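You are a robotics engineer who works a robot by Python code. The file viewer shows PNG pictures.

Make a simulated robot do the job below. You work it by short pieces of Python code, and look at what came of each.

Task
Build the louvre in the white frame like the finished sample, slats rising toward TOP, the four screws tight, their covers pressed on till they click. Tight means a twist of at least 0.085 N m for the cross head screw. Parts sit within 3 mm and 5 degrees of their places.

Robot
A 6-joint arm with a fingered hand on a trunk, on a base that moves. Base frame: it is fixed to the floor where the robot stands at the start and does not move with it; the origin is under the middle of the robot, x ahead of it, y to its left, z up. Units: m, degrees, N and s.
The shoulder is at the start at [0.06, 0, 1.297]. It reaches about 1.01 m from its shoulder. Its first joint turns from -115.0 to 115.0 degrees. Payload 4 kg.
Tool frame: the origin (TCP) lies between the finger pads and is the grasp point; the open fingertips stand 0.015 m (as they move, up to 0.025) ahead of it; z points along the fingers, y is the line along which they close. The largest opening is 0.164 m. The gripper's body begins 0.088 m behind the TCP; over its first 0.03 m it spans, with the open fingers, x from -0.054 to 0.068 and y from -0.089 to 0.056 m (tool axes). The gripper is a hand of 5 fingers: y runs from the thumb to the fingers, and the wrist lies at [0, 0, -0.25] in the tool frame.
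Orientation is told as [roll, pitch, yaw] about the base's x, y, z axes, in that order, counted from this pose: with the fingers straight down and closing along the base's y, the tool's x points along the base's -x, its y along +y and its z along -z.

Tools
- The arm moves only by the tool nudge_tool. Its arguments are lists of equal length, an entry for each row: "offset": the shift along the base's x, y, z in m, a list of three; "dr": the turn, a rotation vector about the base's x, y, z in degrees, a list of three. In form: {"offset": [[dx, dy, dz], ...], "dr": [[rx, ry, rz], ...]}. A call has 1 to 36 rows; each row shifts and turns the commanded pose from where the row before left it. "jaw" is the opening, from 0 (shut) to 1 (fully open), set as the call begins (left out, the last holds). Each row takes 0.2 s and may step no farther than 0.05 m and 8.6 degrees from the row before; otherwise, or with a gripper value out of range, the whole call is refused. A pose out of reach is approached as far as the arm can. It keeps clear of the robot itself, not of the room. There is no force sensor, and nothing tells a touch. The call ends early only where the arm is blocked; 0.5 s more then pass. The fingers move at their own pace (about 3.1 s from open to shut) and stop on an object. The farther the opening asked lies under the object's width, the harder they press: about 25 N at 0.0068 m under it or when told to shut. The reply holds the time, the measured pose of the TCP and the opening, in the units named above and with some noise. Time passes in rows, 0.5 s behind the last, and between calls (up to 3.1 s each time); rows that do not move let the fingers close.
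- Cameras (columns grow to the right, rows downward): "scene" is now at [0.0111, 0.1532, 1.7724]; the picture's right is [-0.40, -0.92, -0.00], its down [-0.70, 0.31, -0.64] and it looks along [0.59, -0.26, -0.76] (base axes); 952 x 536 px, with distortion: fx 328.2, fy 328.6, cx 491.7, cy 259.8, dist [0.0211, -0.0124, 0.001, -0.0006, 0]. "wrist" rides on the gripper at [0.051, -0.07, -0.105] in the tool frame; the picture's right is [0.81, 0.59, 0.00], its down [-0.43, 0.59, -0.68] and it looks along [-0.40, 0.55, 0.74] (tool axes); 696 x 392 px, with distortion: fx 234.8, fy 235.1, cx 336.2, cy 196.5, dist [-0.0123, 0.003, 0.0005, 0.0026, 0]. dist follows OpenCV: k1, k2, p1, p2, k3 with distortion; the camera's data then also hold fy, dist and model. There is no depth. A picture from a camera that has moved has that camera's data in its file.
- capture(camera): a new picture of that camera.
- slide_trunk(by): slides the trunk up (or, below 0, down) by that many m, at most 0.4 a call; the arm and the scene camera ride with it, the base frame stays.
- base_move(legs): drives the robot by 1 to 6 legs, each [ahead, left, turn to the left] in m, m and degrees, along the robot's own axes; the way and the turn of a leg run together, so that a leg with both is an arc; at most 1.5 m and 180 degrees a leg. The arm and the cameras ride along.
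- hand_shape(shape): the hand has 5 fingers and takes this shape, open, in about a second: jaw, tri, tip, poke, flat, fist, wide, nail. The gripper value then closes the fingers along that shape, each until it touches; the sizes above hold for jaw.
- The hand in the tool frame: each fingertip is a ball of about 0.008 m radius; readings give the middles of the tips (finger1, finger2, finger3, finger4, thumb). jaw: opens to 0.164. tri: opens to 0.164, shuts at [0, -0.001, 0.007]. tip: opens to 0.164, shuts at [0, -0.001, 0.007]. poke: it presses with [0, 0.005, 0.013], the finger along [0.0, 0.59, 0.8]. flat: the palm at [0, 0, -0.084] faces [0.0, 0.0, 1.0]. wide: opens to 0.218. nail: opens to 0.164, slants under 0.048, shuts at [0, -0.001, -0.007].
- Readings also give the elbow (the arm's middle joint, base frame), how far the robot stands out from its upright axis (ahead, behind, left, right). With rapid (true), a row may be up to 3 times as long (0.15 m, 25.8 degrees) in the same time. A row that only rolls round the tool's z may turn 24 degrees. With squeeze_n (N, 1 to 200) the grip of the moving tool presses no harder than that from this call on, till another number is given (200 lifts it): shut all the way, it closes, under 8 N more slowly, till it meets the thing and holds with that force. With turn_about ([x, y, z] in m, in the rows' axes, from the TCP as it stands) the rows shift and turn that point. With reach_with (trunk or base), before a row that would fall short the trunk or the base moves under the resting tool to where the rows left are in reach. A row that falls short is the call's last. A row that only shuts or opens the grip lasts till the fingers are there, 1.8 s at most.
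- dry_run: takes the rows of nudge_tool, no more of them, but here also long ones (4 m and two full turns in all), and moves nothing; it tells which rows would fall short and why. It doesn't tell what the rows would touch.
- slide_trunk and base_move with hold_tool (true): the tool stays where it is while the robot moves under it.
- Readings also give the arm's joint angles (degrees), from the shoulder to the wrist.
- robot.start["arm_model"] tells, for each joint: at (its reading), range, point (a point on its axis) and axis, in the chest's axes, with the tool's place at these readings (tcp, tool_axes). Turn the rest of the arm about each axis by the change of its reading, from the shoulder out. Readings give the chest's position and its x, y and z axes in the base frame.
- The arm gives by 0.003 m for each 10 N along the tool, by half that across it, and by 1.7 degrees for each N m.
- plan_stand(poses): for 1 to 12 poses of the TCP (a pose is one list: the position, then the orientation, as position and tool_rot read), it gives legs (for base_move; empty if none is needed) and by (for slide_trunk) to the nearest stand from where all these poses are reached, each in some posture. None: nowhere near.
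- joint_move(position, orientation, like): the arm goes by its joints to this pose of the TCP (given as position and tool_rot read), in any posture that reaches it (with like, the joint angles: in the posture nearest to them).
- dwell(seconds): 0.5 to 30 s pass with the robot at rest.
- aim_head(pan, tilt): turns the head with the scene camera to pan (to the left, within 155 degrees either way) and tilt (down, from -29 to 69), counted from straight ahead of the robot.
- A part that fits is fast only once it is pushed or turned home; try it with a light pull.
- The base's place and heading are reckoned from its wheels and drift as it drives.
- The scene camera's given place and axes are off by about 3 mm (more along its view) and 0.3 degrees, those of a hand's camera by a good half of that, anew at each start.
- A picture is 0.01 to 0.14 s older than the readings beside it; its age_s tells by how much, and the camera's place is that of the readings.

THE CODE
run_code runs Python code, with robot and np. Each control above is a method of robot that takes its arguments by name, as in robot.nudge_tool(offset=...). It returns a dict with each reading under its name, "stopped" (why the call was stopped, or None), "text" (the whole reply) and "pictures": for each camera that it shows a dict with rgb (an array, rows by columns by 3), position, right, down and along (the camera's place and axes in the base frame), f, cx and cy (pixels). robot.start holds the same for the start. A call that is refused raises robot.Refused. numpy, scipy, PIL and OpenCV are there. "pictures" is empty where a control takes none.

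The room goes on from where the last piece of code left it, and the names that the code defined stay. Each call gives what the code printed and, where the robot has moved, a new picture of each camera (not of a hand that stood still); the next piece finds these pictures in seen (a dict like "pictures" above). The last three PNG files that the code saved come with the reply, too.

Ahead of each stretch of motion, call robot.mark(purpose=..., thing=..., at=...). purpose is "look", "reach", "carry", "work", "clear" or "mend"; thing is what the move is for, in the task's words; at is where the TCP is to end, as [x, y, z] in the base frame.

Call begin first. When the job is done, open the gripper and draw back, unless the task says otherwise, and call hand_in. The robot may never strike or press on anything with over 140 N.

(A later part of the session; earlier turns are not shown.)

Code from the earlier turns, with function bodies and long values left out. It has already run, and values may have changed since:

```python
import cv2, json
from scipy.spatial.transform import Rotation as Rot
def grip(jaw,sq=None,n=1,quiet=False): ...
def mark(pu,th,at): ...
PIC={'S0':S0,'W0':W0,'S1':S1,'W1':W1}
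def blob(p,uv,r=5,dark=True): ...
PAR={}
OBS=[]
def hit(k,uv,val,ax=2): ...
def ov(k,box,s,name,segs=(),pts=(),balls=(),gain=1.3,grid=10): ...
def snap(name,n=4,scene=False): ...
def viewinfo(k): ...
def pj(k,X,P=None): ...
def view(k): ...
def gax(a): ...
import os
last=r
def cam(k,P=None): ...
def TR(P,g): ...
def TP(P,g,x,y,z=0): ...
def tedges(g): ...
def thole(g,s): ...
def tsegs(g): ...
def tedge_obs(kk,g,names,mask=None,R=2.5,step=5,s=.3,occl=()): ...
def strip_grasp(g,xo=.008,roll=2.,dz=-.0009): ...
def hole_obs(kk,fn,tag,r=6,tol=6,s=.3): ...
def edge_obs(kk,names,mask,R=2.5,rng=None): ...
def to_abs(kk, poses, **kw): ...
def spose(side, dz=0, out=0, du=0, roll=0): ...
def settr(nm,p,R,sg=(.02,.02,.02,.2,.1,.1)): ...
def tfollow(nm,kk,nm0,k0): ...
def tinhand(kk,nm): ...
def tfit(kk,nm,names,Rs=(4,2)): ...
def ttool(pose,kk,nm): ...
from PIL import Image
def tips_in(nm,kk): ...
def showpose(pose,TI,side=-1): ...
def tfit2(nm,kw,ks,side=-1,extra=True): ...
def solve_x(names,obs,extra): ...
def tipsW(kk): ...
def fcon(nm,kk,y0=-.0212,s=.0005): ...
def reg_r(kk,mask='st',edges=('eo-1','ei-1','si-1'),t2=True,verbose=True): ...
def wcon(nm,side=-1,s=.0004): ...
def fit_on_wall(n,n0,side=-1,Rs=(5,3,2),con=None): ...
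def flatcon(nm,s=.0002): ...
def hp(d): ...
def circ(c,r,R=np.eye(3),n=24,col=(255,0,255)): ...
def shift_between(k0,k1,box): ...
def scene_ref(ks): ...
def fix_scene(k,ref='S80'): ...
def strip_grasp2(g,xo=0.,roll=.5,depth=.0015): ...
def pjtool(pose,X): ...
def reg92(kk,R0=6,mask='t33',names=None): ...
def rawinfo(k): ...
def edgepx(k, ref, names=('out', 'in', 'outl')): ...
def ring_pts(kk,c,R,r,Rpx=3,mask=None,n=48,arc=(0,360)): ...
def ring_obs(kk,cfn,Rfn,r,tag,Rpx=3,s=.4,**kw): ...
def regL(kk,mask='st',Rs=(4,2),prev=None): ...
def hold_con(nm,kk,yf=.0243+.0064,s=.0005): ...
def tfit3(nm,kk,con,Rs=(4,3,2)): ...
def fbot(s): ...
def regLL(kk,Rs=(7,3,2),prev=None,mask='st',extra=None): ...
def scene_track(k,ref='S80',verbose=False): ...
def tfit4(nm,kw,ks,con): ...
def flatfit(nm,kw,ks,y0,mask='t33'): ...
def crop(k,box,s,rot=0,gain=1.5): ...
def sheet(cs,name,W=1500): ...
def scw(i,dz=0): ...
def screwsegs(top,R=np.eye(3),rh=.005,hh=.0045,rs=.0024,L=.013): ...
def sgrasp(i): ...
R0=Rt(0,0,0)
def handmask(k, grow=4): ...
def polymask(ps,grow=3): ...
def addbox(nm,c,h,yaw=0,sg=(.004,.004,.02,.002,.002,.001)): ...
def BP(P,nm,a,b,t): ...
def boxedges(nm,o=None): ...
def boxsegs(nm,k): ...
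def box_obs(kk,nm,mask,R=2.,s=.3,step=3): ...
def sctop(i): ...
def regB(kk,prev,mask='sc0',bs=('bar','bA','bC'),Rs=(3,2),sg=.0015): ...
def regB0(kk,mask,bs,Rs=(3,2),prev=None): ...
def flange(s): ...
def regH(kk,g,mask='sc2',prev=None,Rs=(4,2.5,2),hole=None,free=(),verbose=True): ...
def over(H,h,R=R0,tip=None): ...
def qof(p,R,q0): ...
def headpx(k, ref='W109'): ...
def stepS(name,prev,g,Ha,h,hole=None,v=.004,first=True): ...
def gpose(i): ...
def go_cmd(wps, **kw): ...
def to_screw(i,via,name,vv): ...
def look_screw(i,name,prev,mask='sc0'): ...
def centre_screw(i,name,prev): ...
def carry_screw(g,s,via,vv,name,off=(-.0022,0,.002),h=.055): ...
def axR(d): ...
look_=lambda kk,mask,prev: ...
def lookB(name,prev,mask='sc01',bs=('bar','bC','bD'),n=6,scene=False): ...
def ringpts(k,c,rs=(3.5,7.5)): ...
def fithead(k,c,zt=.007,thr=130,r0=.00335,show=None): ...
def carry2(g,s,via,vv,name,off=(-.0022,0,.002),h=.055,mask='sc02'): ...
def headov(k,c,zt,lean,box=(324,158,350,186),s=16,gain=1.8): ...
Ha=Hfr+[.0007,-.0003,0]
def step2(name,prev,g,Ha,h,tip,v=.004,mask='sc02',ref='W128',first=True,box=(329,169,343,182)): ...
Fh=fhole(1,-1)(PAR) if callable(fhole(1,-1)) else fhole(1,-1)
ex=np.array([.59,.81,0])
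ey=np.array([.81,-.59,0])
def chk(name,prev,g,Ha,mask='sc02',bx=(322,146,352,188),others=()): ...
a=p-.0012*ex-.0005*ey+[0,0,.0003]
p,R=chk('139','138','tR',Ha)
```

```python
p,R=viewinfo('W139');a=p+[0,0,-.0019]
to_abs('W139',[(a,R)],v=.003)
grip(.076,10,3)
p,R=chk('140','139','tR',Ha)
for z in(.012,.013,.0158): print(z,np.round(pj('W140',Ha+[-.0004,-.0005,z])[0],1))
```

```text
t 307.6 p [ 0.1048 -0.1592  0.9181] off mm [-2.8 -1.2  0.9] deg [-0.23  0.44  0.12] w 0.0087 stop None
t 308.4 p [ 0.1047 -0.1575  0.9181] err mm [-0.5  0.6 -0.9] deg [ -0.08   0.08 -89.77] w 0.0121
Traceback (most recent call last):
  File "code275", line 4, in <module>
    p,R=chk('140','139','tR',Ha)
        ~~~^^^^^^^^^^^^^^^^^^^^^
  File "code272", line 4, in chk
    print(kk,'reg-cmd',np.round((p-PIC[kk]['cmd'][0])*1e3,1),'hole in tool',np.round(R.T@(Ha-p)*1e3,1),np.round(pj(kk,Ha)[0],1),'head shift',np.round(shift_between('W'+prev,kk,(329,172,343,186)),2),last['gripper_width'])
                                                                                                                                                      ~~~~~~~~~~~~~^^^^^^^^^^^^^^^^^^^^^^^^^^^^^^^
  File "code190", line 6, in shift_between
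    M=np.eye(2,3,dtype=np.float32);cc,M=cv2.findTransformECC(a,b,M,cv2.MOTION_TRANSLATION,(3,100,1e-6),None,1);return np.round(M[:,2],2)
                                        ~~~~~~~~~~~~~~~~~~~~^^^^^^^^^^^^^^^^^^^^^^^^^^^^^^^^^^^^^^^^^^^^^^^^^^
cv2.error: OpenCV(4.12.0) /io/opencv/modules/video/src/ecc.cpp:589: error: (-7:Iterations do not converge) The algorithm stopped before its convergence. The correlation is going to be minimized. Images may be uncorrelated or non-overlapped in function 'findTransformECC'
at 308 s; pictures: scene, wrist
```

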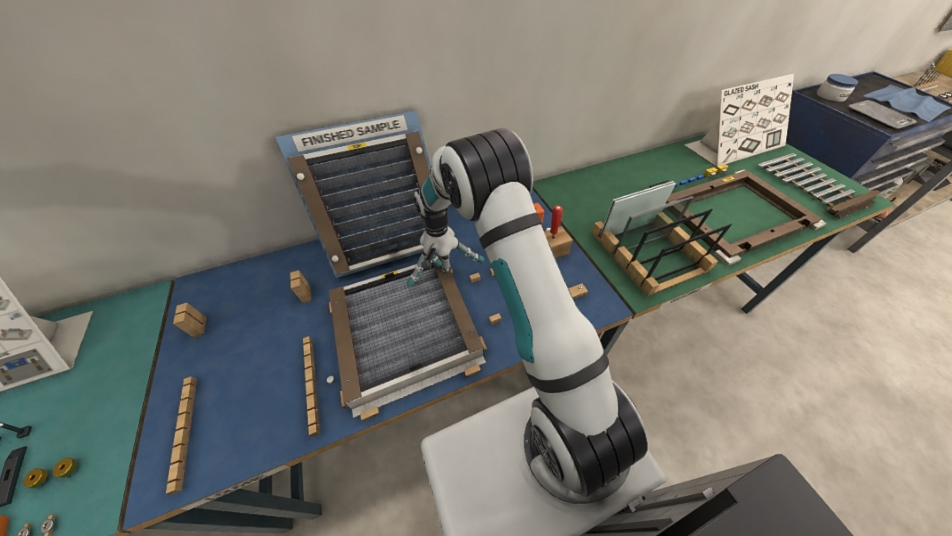

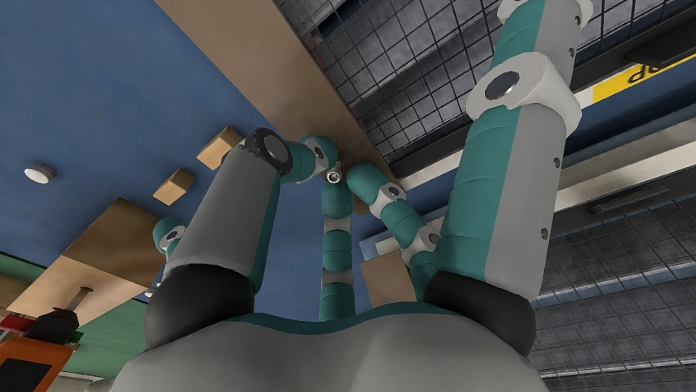

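```python
p,R=viewinfo('W140');print('hole in tool',np.round(R.T@(Ha-p)*1e3,1),np.round(pj('W140',Ha)[0],1))
for z in(.012,.013,.0158): print(z,np.round(pj('W140',Ha+[-.0004,-.0005,z])[0],1))
bx=(320,150,352,190)
ov('W140',bx,20,'a.png',segs=circ(Ha,.0031)+circ(Ha+[-.0004,-.0005,.013],.00325,col=(0,255,0)),grid=5,gain=2.)
sheet([np.array(Image.open('a.png')),crop('W140',bx,20,gain=1.8)],'t.png',1680);os.remove('a.png')
fithead('W140',(333.5,177),.0055,thr=100)
```

```text
hole in tool [ 0.5  2.  18.7] [339.3 165.4]
0.012 [338.5 177. ]
0.013 [338.6 178. ]
0.0158 [338.6 181. ]
W140 34 px [333. 177.] lean u,v deg [-14.7   2.3] +- [2. 2.] r 3.29 rms 0.038
at 308 s; pictures: t.png
```

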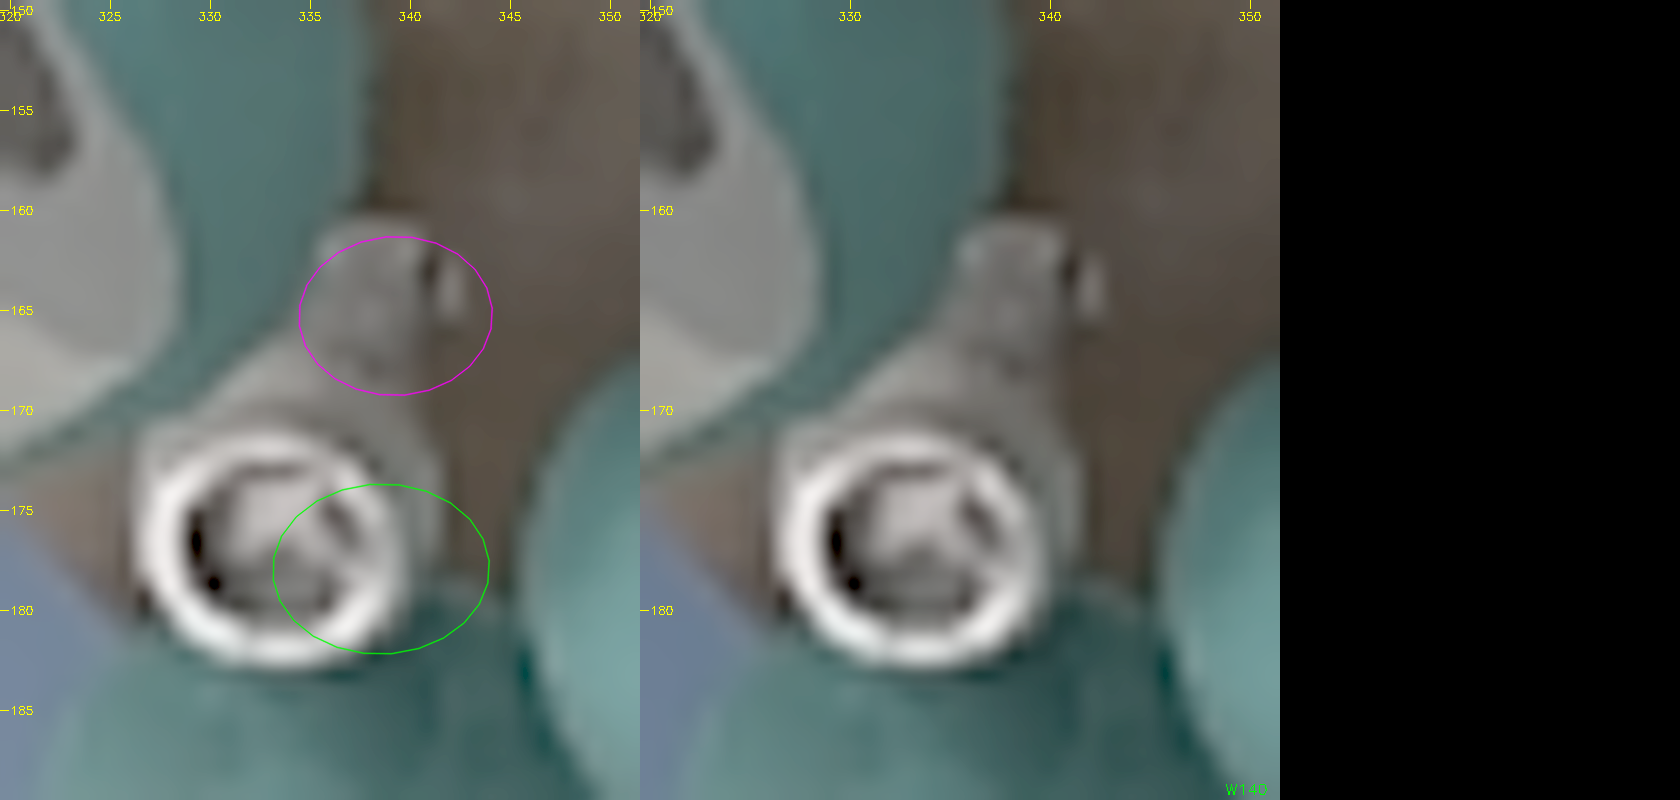

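```python
print(PAR['td'])
p,R=viewinfo('W140');mark('mend','screw',p+[0,0,.003])
to_abs('W140',[(p+[.0003,0,.003],R)],v=.004)
snap('141',8)
grip(.04,2,3)
def sb(a,b,box):
    try: return np.round(shift_between(a,b,box),2)
    except Exception: return None
def chk(name,prev,g,Ha,mask='sc02',bx=(322,146,352,188),others=()):
    kk='W'+name;snap(name,12);p,R=regH(kk,g,mask,prev='W'+prev,Rs=(3,2),verbose=False)
    print(kk,'reg-cmd',np.round((p-PIC[kk]['cmd'][0])*1e3,1),'rot',np.round(Rot.from_matrix(R@R0.T).as_rotvec(degrees=True),2),'hole in tool',np.round(R.T@(Ha-p)*1e3,1),np.round(pj(kk,Ha)[0],1),'head shift',sb('W'+prev,kk,(329,170,343,186)),last['gripper_width'])
    ov(kk,bx,17,'a.png',segs=circ(Ha,.0031),grid=5,gain=2.2)
    sheet([np.array(Image.open('a.png')),crop(kk,bx,17,gain=2.2),crop(others or 'W'+prev,bx,17,gain=2.2)],'t.png',1680);os.remove('a.png');return p,R
p,R=chk('142','139','tR',Ha,others='W141')
```

```text
[0.1697 0.0243 0.0147 0.0038 0.017 ]
t 309.0 p [ 0.1047 -0.1581  0.921 ] off mm [-1.9  0.4  0.4] deg [-0.16  0.59  0.17] w 0.012 stop None
t 310.5 p [ 0.1047 -0.1572  0.9211] err mm [-0.8  0.9 -0.9] deg [ -0.08   0.08 -89.77] w 0.009
W142 reg-cmd [ 0.6 -0.1 -1.3] rot [ 0.34 -0.42 -0.26] hole in tool [ 0.1  2.2 21.8] [338.9 163.1] head shift None 0.009
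at 311 s; pictures: scene, wrist, t.png
```

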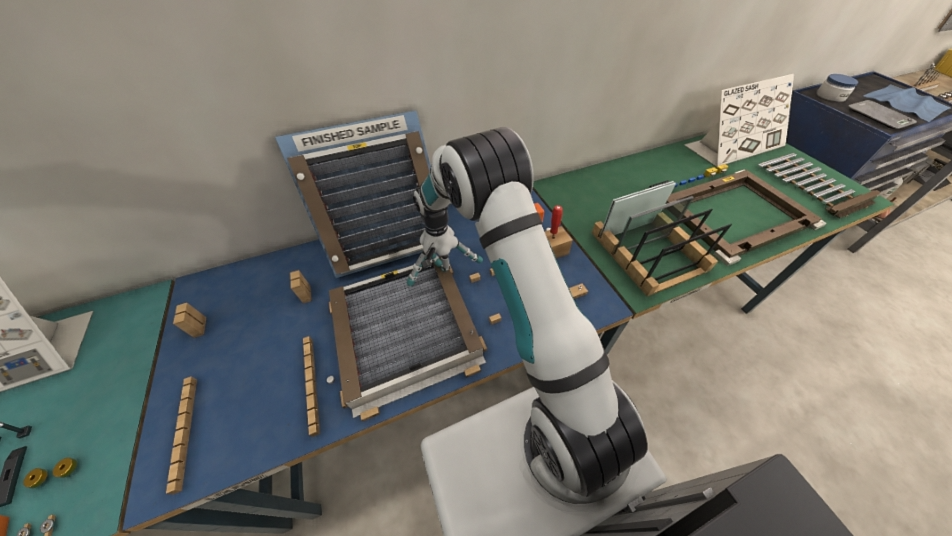

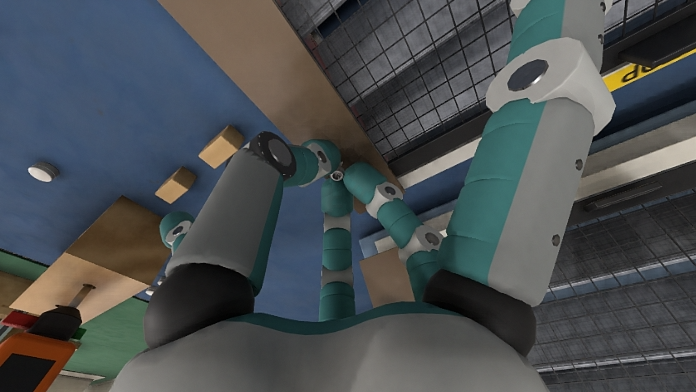

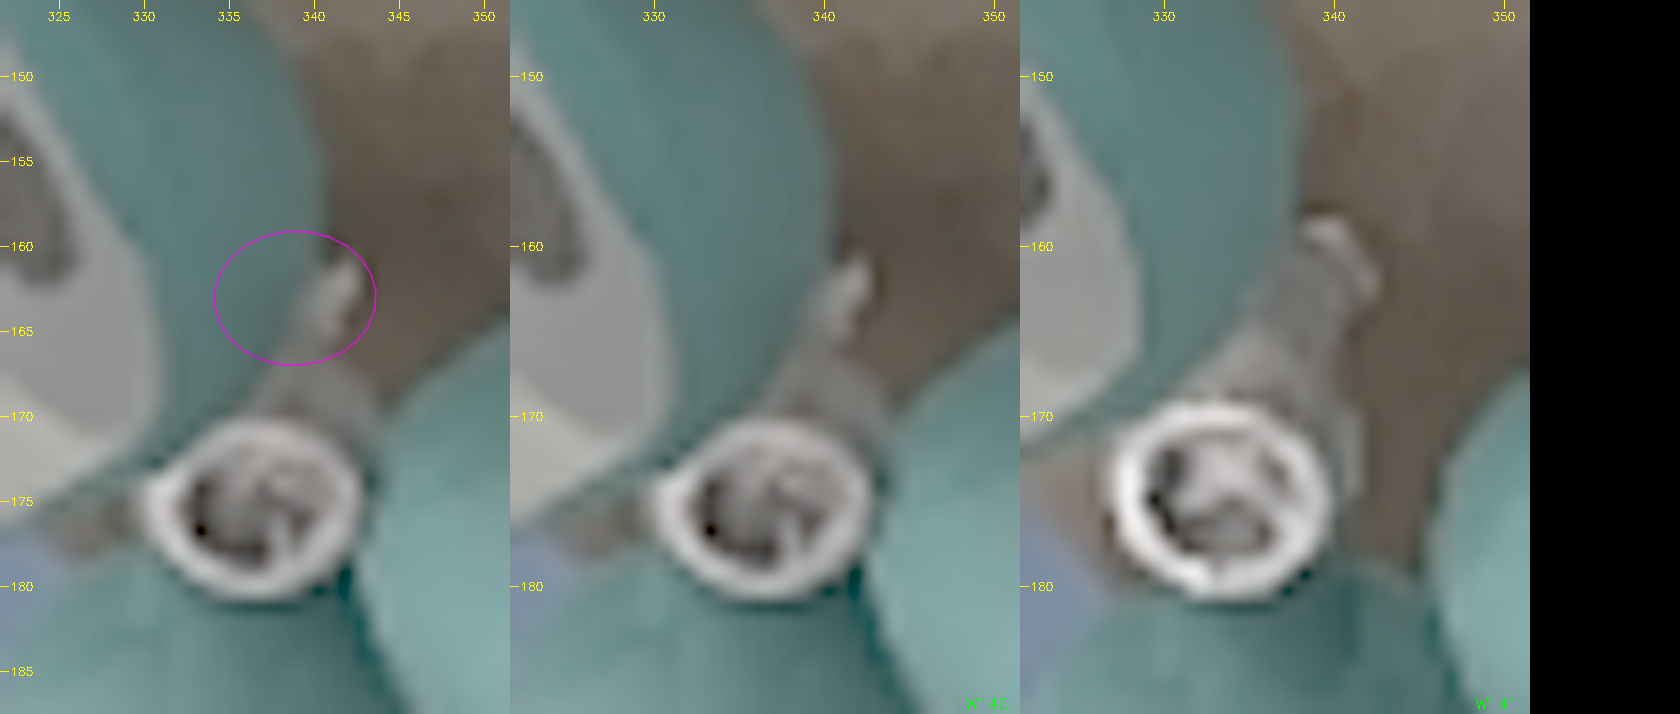

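```python
view('W141');PAR['vW141']=PAR['vW142'].copy()
def stand(k,c,hpx,zt=.006,g='tR'):
    C,n,r,P=fithead(k,c,zt,thr=100);Hh=hit(k,hpx,PAR[g][2]);cc=pj(k,C)[0]
    print('  ',[(h,np.round((hit(k,cc,Hh[2]+h*1e-3)-Hh)[:2]*1e3,1).tolist(),np.round(np.degrees(np.arctan((hit(k,cc,Hh[2]+h*1e-3)-Hh)[:2]/(h*1e-3))),0).tolist()) for h in(12,13,14,15,16,17)])
stand('W142',(336.3,175.4),(338,161.9));stand('W141',(333.3,174.7),(338,162));stand('W140',(333,177),(338,164.1));stand('W114',(336.7,171.7),(337.7,159.5),zt=.011)
stand('W134',(336,177.7),(338,161.2));stand('W136',(335.4,180.6),(338,163.7),zt=.003)
```

```text
W142 30 px [336.3 175.4] lean u,v deg [-1.   4.2] +- [2.3 1.9] r 3.07 rms 0.119
   [(12, [0.7, -2.0], [3.0, -9.0]), (13, [0.1, -1.5], [0.0, -7.0]), (14, [-0.6, -1.1], [-2.0, -4.0]), (15, [-1.2, -0.6], [-5.0, -2.0]), (16, [-1.8, -0.2], [-6.0, -1.0]), (17, [-2.4, 0.3], [-8.0, 1.0])]
W141 36 px [333.1 174.8] lean u,v deg [-12.6  -0.4] +- [1.9 1.9] r 3.22 rms 0.081
   [(12, [-0.9, -3.2], [-4.0, -15.0]), (13, [-1.5, -2.7], [-7.0, -12.0]), (14, [-2.1, -2.3], [-9.0, -9.0]), (15, [-2.8, -1.8], [-10.0, -7.0]), (16, [-3.4, -1.3], [-12.0, -5.0]), (17, [-4.0, -0.9], [-13.0, -3.0])]
W140 34 px [333. 177.] lean u,v deg [-15.1   2.1] +- [2. 2.] r 3.31 rms 0.039
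   [(12, [-1.1, -3.1], [-5.0, -14.0]), (13, [-1.7, -2.6], [-8.0, -11.0]), (14, [-2.4, -2.1], [-10.0, -9.0]), (15, [-3.0, -1.6], [-11.0, -6.0]), (16, [-3.6, -1.2], [-13.0, -4.0]), (17, [-4.3, -0.7], [-14.0, -2.0])]
W114 25 px [336.4 171.2] lean u,v deg [1.  7.6] +- [2.1 2.2] r 3.05 rms 0.113
   [(12, [-0.0, -1.0], [-0.0, -5.0]), (13, [-0.6, -0.5], [-3.0, -2.0]), (14, [-1.2, -0.1], [-5.0, -0.0]), (15, [-1.8, 0.4], [-7.0, 1.0]), (16, [-2.4, 0.8], [-9.0, 3.0]), (17, [-3.0, 1.3], [-10.0, 4.0])]
W134 33 px [335.8 177.8] lean u,v deg [-0.9  0.1] +- [1.6 1.6] r 3.2 rms 0.125
   [(12, [2.5, -3.7], [12.0, -17.0]), (13, [1.9, -3.2], [8.0, -14.0]), (14, [1.3, -2.7], [5.0, -11.0]), (15, [0.6, -2.2], [2.0, -9.0]), (16, [-0.0, -1.8], [-0.0, -6.0]), (17, [-0.7, -1.3], [-2.0, -4.0])]
W136 32 px [335.6 180.6] lean u,v deg [-0.6 -6.2] +- [1.4 1.6] r 3.23 rms 0.284
   [(12, [2.3, -3.7], [11.0, -17.0]), (13, [1.7, -3.2], [7.0, -14.0]), (14, [1.0, -2.7], [4.0, -11.0]), (15, [0.4, -2.3], [1.0, -9.0]), (16, [-0.3, -1.8], [-1.0, -6.0]), (17, [-1.0, -1.3], [-3.0, -4.0])]
at 311 s; pictures: none, as the robot has not moved
```

```python
cs=[]
Hq={'fr':Ha,'nr':thole('tR',-1)(PAR)}
for k in PIC:
    if k[0]!='W' or 'v'+k not in PAR: continue
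    try:
        o,Rc=cam(k);q=(Ha-o)@Rc
        if q[2]<.05: continue
        uv=pj(k,Ha)[0]
        if 10<uv[0]<686 and 10<uv[1]<382 and np.linalg.norm(Ha-o)<.3: print(k,np.round(uv,0),round(np.linalg.norm(Ha-o),3),np.round((o-Ha)*1e3),end=' | ')
    except Exception as e: pass
def enh(k,c,r=8,s=26):
    x,y=int(round(c[0])),int(round(c[1]));a=PIC[k]['rgb'][y-r:y+r,x-r:x+r].astype(np.float32)
    a=cv2.resize(a,None,fx=s,fy=s,interpolation=cv2.INTER_LANCZOS4);lo,hi=np.percentile(a,[.2,99.8]);a=np.clip((a-lo)/(hi-lo),0,1)*255;a=np.ascontiguousarray(a.astype(np.uint8))
    cv2.putText(a,'%s %d,%d'%(k,x-r,y-r),(4,14),0,.5,(0,255,0),1)
    for i in range(0,2*r,2): cv2.line(a,(int((i+.5)*s),a.shape[0]-6),(int((i+.5)*s),a.shape[0]),(255,255,0),1);cv2.line(a,(0,int((i+.5)*s)),(6,int((i+.5)*s)),(255,255,0),1)
    return a
sheet([enh('W128',(339.5,134)),enh('W118',(339.8,138)),enh('W108',blob(PIC['W108'],pj('W108',Hq['nr'])[0],7)),enh('W141',(338,162))],'t.png',1680)
```

```text
W7 [544.  44.] 0.195 [-78.  90. 154.] | W8 [580.  48.] 0.174 [-80.  86. 129.] | W9 [599.  53.] 0.168 [-80.  87. 119.] | W12 [668.  44.] 0.142 [-79.  75.  90.] | W38 [271. 350.] 0.285 [-111.  216.  149.] | W39 [265. 370.] 0.276 [-97. 213. 147.] | W44 [250. 322.] 0.267 [-60. 212. 151.] | W45 [256. 331.] 0.264 [-69. 205. 152.] | W46 [256. 356.] 0.262 [-81. 208. 137.] | W48 [253. 382.] 0.258 [-92. 207. 124.] | W50 [233. 280.] 0.262 [-29. 211. 153.] | W51 [228. 285.] 0.259 [-26. 209. 150.] | W52 [223. 308.] 0.252 [-41. 209. 136.] | W53 [219. 322.] 0.251 [-50. 212. 124.] | W54 [220. 323.] 0.251 [-51. 212. 125.] | W56 [211. 242.] 0.263 [ -1. 212. 156.] | W57 [204. 251.] 0.258 [  6. 206. 154.] | W58 [201. 271.] 0.248 [ -4. 204. 141.] | W59 [197. 282.] 0.245 [ -8. 206. 133.] | W60 [197. 283.] 0.247 [ -9. 207. 133.]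 | W62 [182. 212.] 0.26 [  2. 210. 153.] | W63 [179. 220.] 0.258 [  5. 209. 151.] | W64 [180. 234.] 0.253 [ -0. 210. 142.] | W65 [179. 233.] 0.252 [  1. 209. 141.] | W66 [182. 232.] 0.254 [ -0. 210. 143.] | W67 [422. 148.] 0.284 [-205.    5.  196.] | W76 [174. 198.] 0.269 [-49. 208. 164.] | W77 [163. 232.] 0.249 [-35. 208. 132.] | W78 [157. 240.] 0.244 [-31. 208. 125.] | W79 [157. 241.] 0.245 [-31. 208. 125.] | W83 [582.  22.] 0.165 [-78.  57. 134.] | W90 [620.  24.] 0.157 [-83.  45. 125.] | W93 [327. 336.] 0.295 [-175. -223.   82.] | W94 [327. 336.] 0.295 [-174. -223.   82.] | W95 [328. 329.] 0.296 [-175. -222.   88.] | W118 [340. 140.] 0.184 [-76.  50. 161.] | W128 [340. 134.] 0.182 [-70.  48. 161.] | W129 [337. 158.] 0.159 [-71.  51. 133.] | W130 [335. 158.] 0.157 [-69.  52. 131.] | W131 [335. 160.] 0.155 [-70.  52. 128.] | W132 [335. 160.] 0.155 [-70.  52. 128.] | W133 [339. 160.] 0.156 [-72.  50. 130.] | W134 [338. 162.] 0.155 [-72.  50. 127.] | W135 [335. 164.] 0.153 [-71.  52. 125.] | W136 [339. 164.] 0.151 [-71.  49. 124.] | W137 [334. 162.] 0.152 [-70.  51. 125.] | W138 [336. 162.] 0.152 [-70.  51. 125.] | W139 [337. 163.] 0.153 [-71.  50. 125.] | W140 [339. 165.] 0.152 [-73.  50. 124.] | W141 [339. 163.] 0.155 [-73.  50. 127.] | W142 [339. 163.] 0.154 [-73.  50. 127.] |
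at 311 s; pictures: t.png
```

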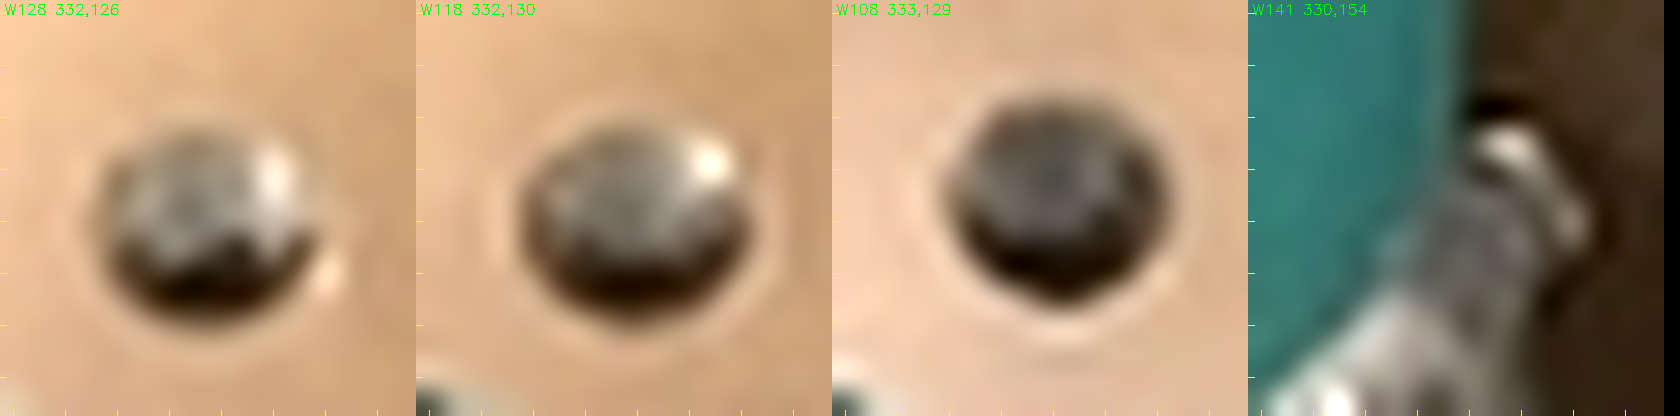

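```python
cs=[]
for k in('W8','W9','W12','W83','W90','W67','W64','W78'):
    uv=pj(k,Fh)[0];a=enh(k,uv,r=10,s=20);x,y=int(round(uv[0]))-10,int(round(uv[1]))-10
    P=pj(k,np.array([s_[0] for s_ in circ(Fh,.0021)]))
    for q in P[::2]: cv2.circle(a,(int((q[0]-x+.5)*20),int((q[1]-y+.5)*20)),1,(255,0,255),-1)
    cs.append(a)
sheet(cs,'t.png',1600)
```

```text
at 311 s; pictures: t.png
```

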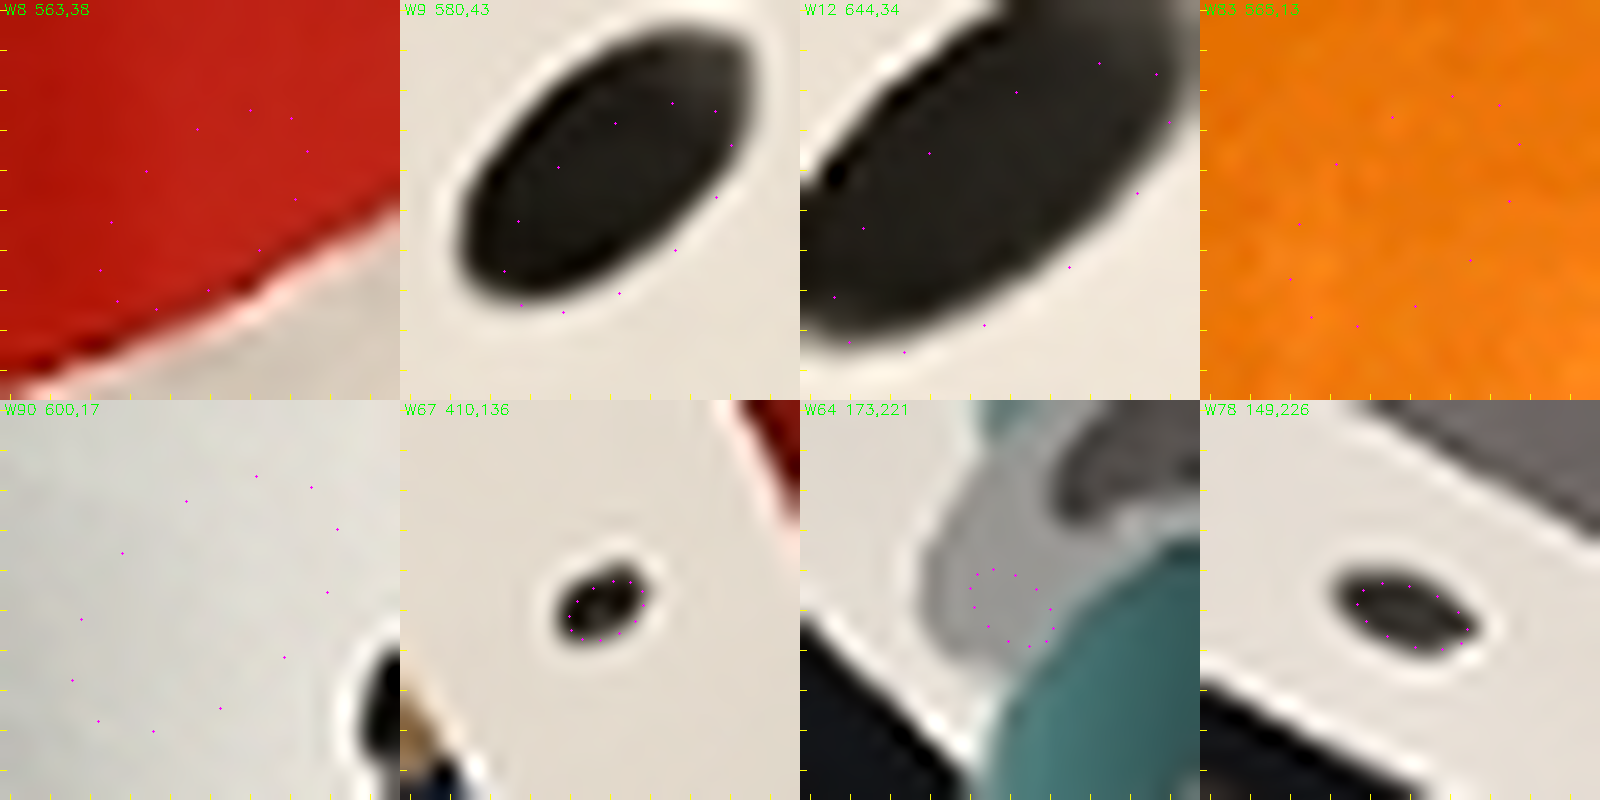

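```python
print(PIC['W9']['rgb'][53,590],PIC['W9']['rgb'][45,582],PIC['W78']['rgb'][236,159],PIC['W78']['rgb'][230,165],PIC['W128']['rgb'][133,339],PIC['W128']['rgb'][133,342],PIC['W108']['rgb'][135,341])
print([ (o[1],o[5]) for o in OBS if 'hole' in str(o[5]) and o[1][0]=='W' and o[1][1:].isdigit() and int(o[1][1:])>=70])
print([k for k in PAR if not k.startswith('v')])
ims=[cv2.resize(PIC[k]['rgb'],None,fx=.8,fy=.8,interpolation=cv2.INTER_AREA) for k in('W80','W81','W82','W83','W86','W88','W90','W91','W92','W95','W98','W101') if k in PIC]
sheet(ims,'t.png',1680)
```

```text
[64 62 57] [212 204 194] [51 48 43] [93 87 82] [57 54 48] [94 89 83] [33 32 29]
[('W108', 'thole'), ('W118', 'thole')]
['dW', 'dS', 'base0', 'F', 'Fd', 's1n', 's1f', 's2n', 's2f', 'c1', 'c2', 'cd', 'h7', 'ch', 'iW', 'iS', 'h6', 'h8', 'hR', 'h15', 'h14', 'h16', 'hL', 'h17', 'h18', 'sd', 'rk', 'sl0', 'sl1', 'sl2', 'sl3', 'sl4', 'sl5', 'sl6', 'g23', 'g24', 'g25', 'g26', 'g27', 'g29', 'g30', 'g32', 'g33', 'g34', 'g35', 'tmp', 'g38', 'g39', 'g40', 'g41', 'g44', 'g45', 'g46', 'g47', 'g50', 'g51', 'g52', 'g53', 'g56', 'g57', 'g58', 'g59', 'g62', 'seat', 'sc1', 'g63', 'g64', 'md', 'm0', 'odo', 'mw', 'm68', 'm69', 'm70', 'm71', 'm72', 'm73', 'm74', 'm75', 'm76', 'm77', 'm78', 'td', 't1', 't2', 't82', 't83', 't85', 't86', 't87', 't88', 't89', 't90', 'tR', 't95', 't96', 't97', 't98', 't99', 'tL', 'sb', 'zt', 'bar', 'bA', 'bC', 'bD', 'bB', 'bE']
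at 311 s; pictures: t.png
```

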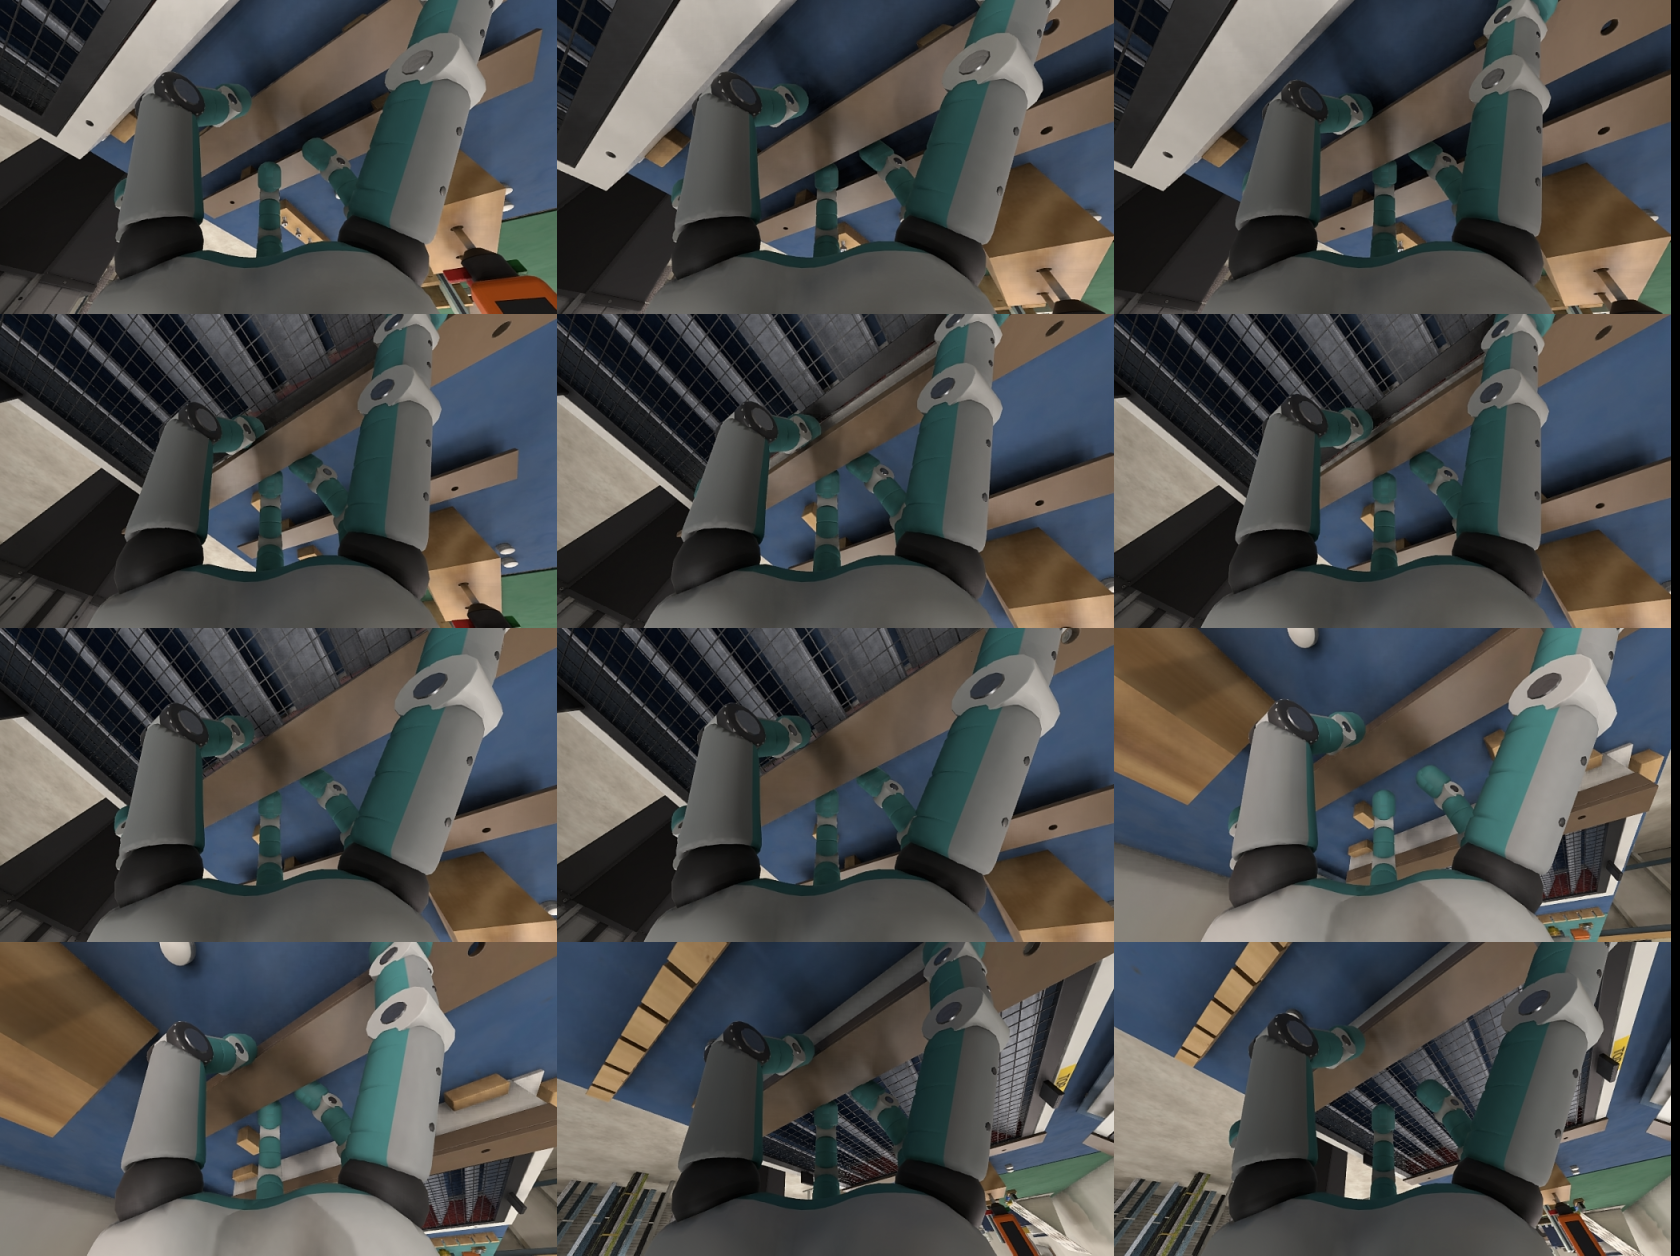

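```python
cs=[]
for k in('W131','W136','W139','W140','W142'):
    sm=sb('W131',k,(375,95,415,125));sf=sb('W131',k,(398,150,450,185));sbk=sb('W131',k,(160,165,200,200))
    # strip's inner edge, across
    g=PIC[k]['rgb'].astype(float);g=g[...,0]-g[...,2]
    xs=[]
    for y in range(100,150,2):
        x0=int(345+(y-100)*.7);r_=g[y,x0-10:x0+10];d=-np.diff(r_);i=d.argmax();w_=np.clip(d[max(i-2,0):i+3],0,None);xs.append(x0-10+.5+(np.arange(max(i-2,0),max(i-2,0)+len(w_))*w_).sum()/w_.sum()-(y-100)*.7)
    e=np.median(xs)
    print(k,'mesh shift',sm,'block',sbk,'edge x',round(e,2),'edge - mesh',round(e-(sm[0]-.7*sm[1]),2))
sheet([crop(k,(330,90,430,190),5,gain=1.8) for k in('W131','W139','W142')],'t.png',1680)
```

```text
W131 mesh shift [-0. -0.] block [ 0. -0.] edge x 340.3 edge - mesh 340.3
W136 mesh shift [-6.09 -1.51] block [-2.28  2.81] edge x 341.83 edge - mesh 346.87
W139 mesh shift [-0.16 -4.7 ] block [-0.44  2.81] edge x 340.74 edge - mesh 337.61
W140 mesh shift [ 0.87 -4.03] block [-1.51  3.6 ] edge x 340.79 edge - mesh 337.1
W142 mesh shift [-0.46 -5.07] block [0.25 1.89] edge x 341.2 edge - mesh 338.11
at 311 s; pictures: t.png
```

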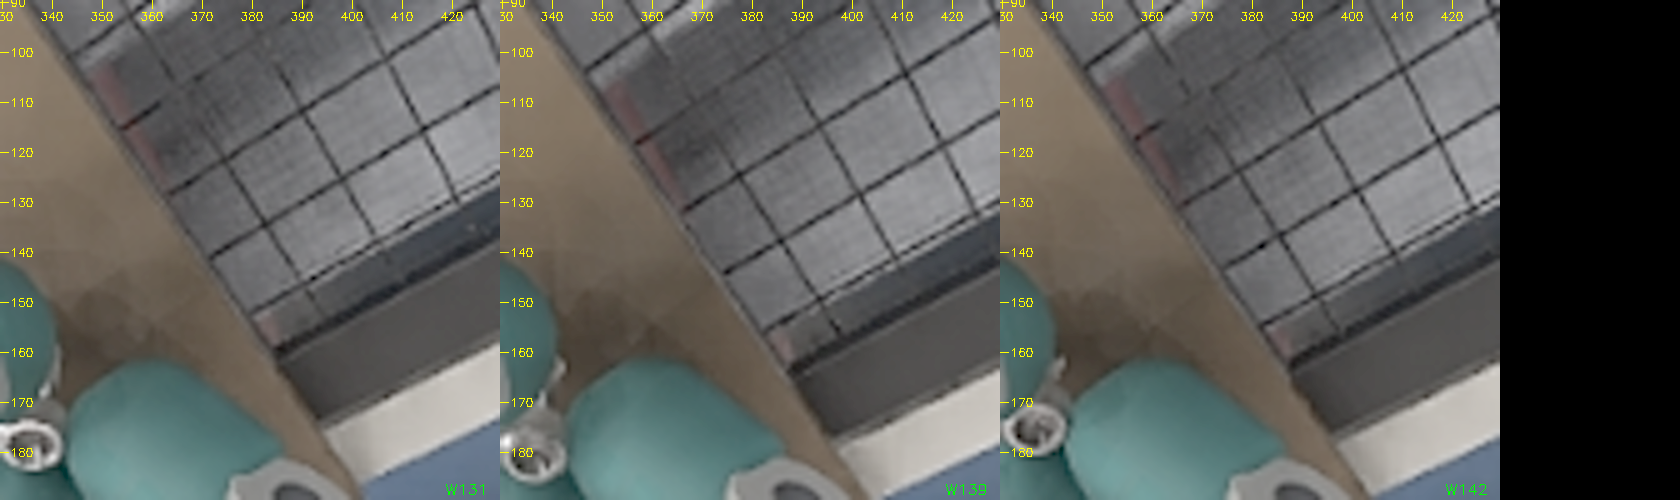

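```python
p,R=viewinfo('W142');a=p+[.002,.0006,-.0002]
to_abs('W142',[(a,R),(a+[0,0,.0021],R)],v=.003)
p,R=chk('143','142','tR',Ha)
fithead('W143',(336.3,175.4),.0065,thr=100);
```

```text
t 311.6 p [ 0.1065 -0.1578  0.923 ] off mm [-1.6 -0.2  0.4] deg [-0.14  0.56  0.21] w 0.009 stop None
W143 reg-cmd [ 0.6 -0.5 -0.9] rot [ 0.42 -0.49 -0.23] hole in tool [-0.2  0.2 24.1] [336.8 159.1] head shift [-0.2  -0.38] 0.009
W143 8 px [336.4 174.8] lean u,v deg [7.9 4.8] +- [ 8.2 10. ] r 3.25 rms 0.076
at 312 s; pictures: scene, wrist, t.png
```

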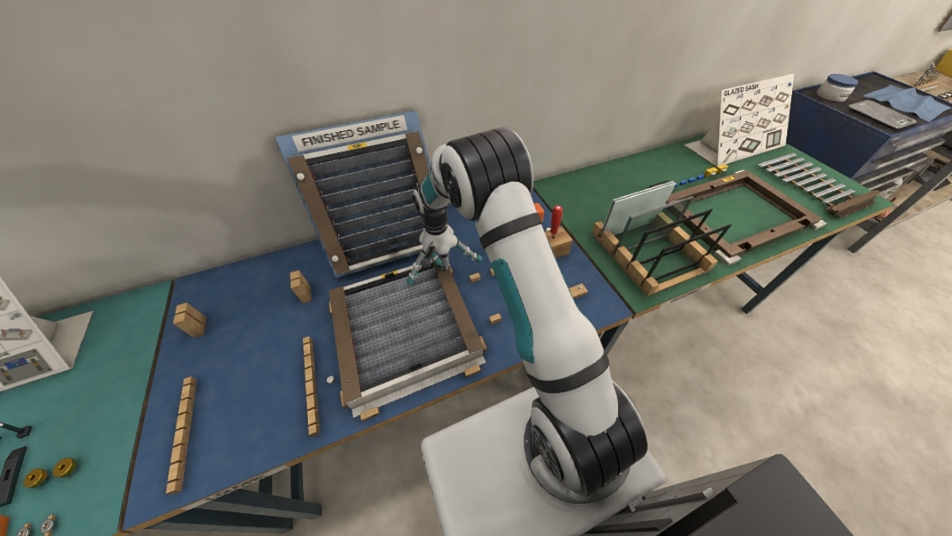

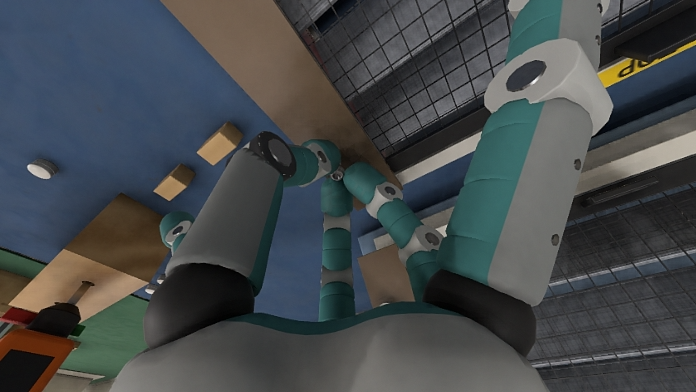

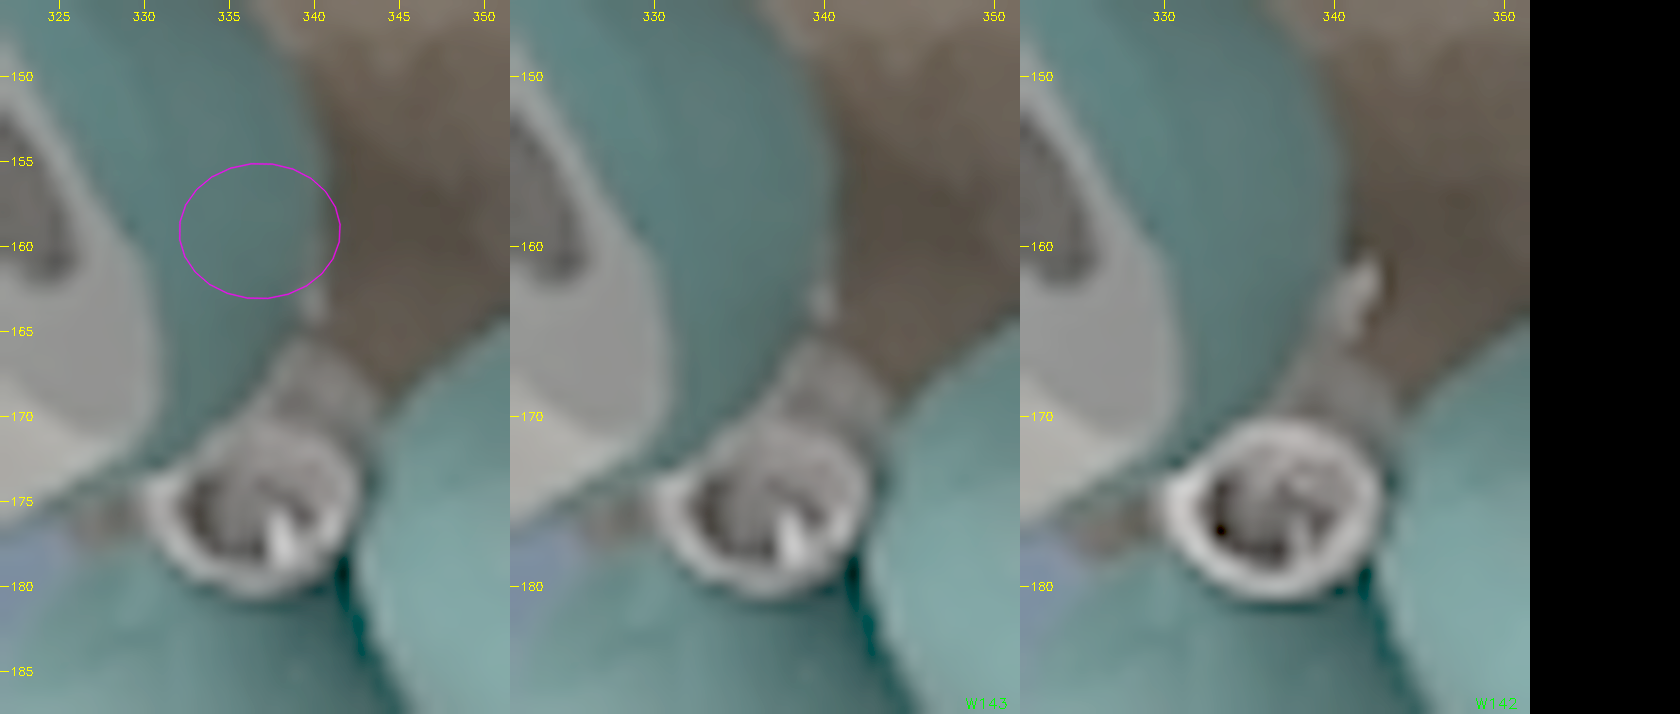

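```python
p,R=viewinfo('W143');a=p+[-.0007,-.0018,0]
to_abs('W143',[(a,R)],v=.003)
p,R=chk('144','143','tR',Ha)
```

```text
t 312.0 p [ 0.1071 -0.1594  0.9234] off mm [-0.3  0.4  0.4] deg [-0.3   0.52  0.23] w 0.009 stop None
W144 reg-cmd [ 1.  -0.2 -0.8] rot [ 0.4  -0.61 -0.11] hole in tool [ 1.3  0.4 24.2] [338.9 158.2] head shift [ 0.07 -0.05] 0.009
at 312 s; pictures: scene, wrist, t.png
```

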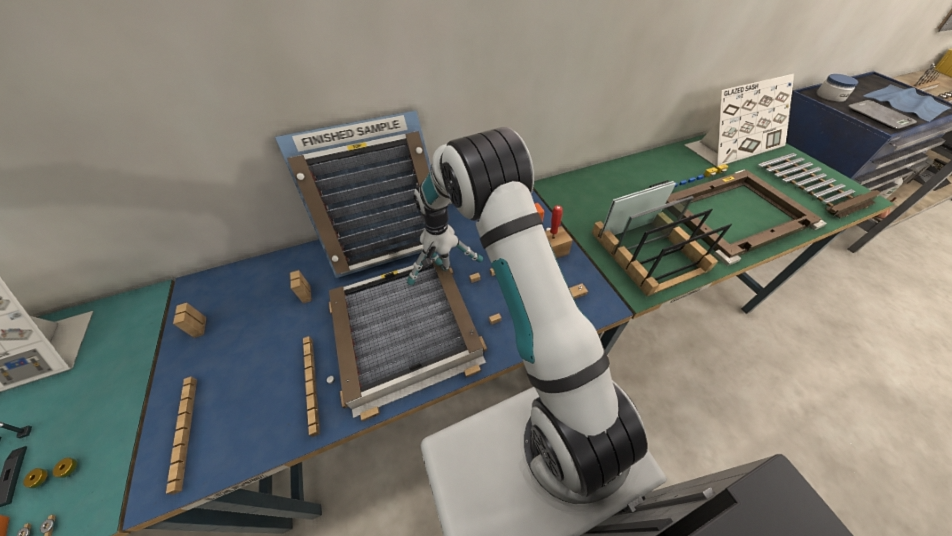

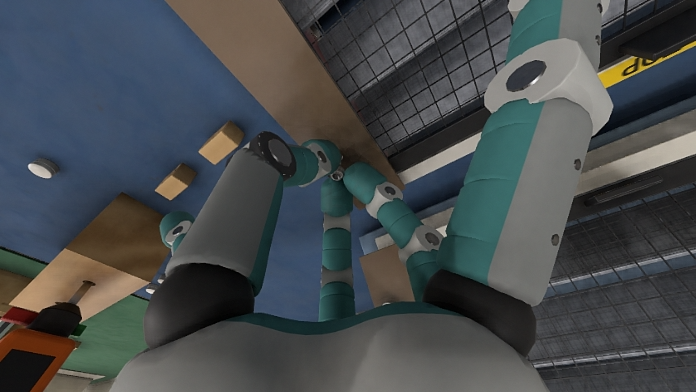

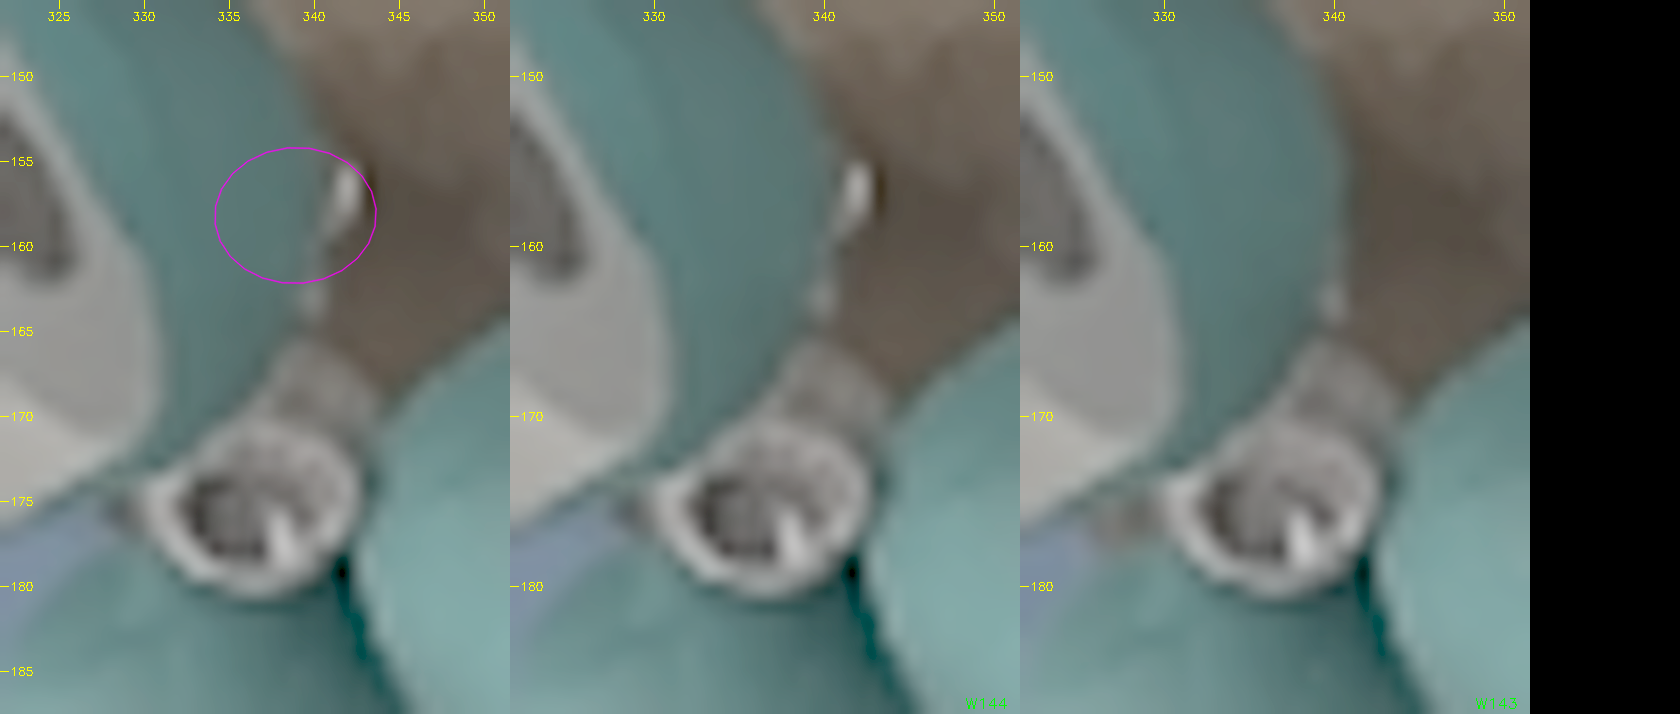

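```python
p,R=viewinfo('W144');mark('carry','screw',p+[0,0,-.004])
to_abs('W144',[(p+[0,0,-.004],R)],v=.0015)
p,R=chk('145','144','tR',Ha)
```

```text
t 313.0 p [ 0.1058 -0.1598  0.9193] off mm [-1.9 -0.3  0.2] deg [-0.3   0.65  0.13] w 0.0081 stop None
W145 reg-cmd [ 0.4 -0.2 -0.1] rot [ 0.22 -0.6   0.03] hole in tool [ 1.4  1.  20.9] [339.5 161.6] head shift [0.33 1.87] 0.0081
at 313 s; pictures: scene, wrist, t.png
```

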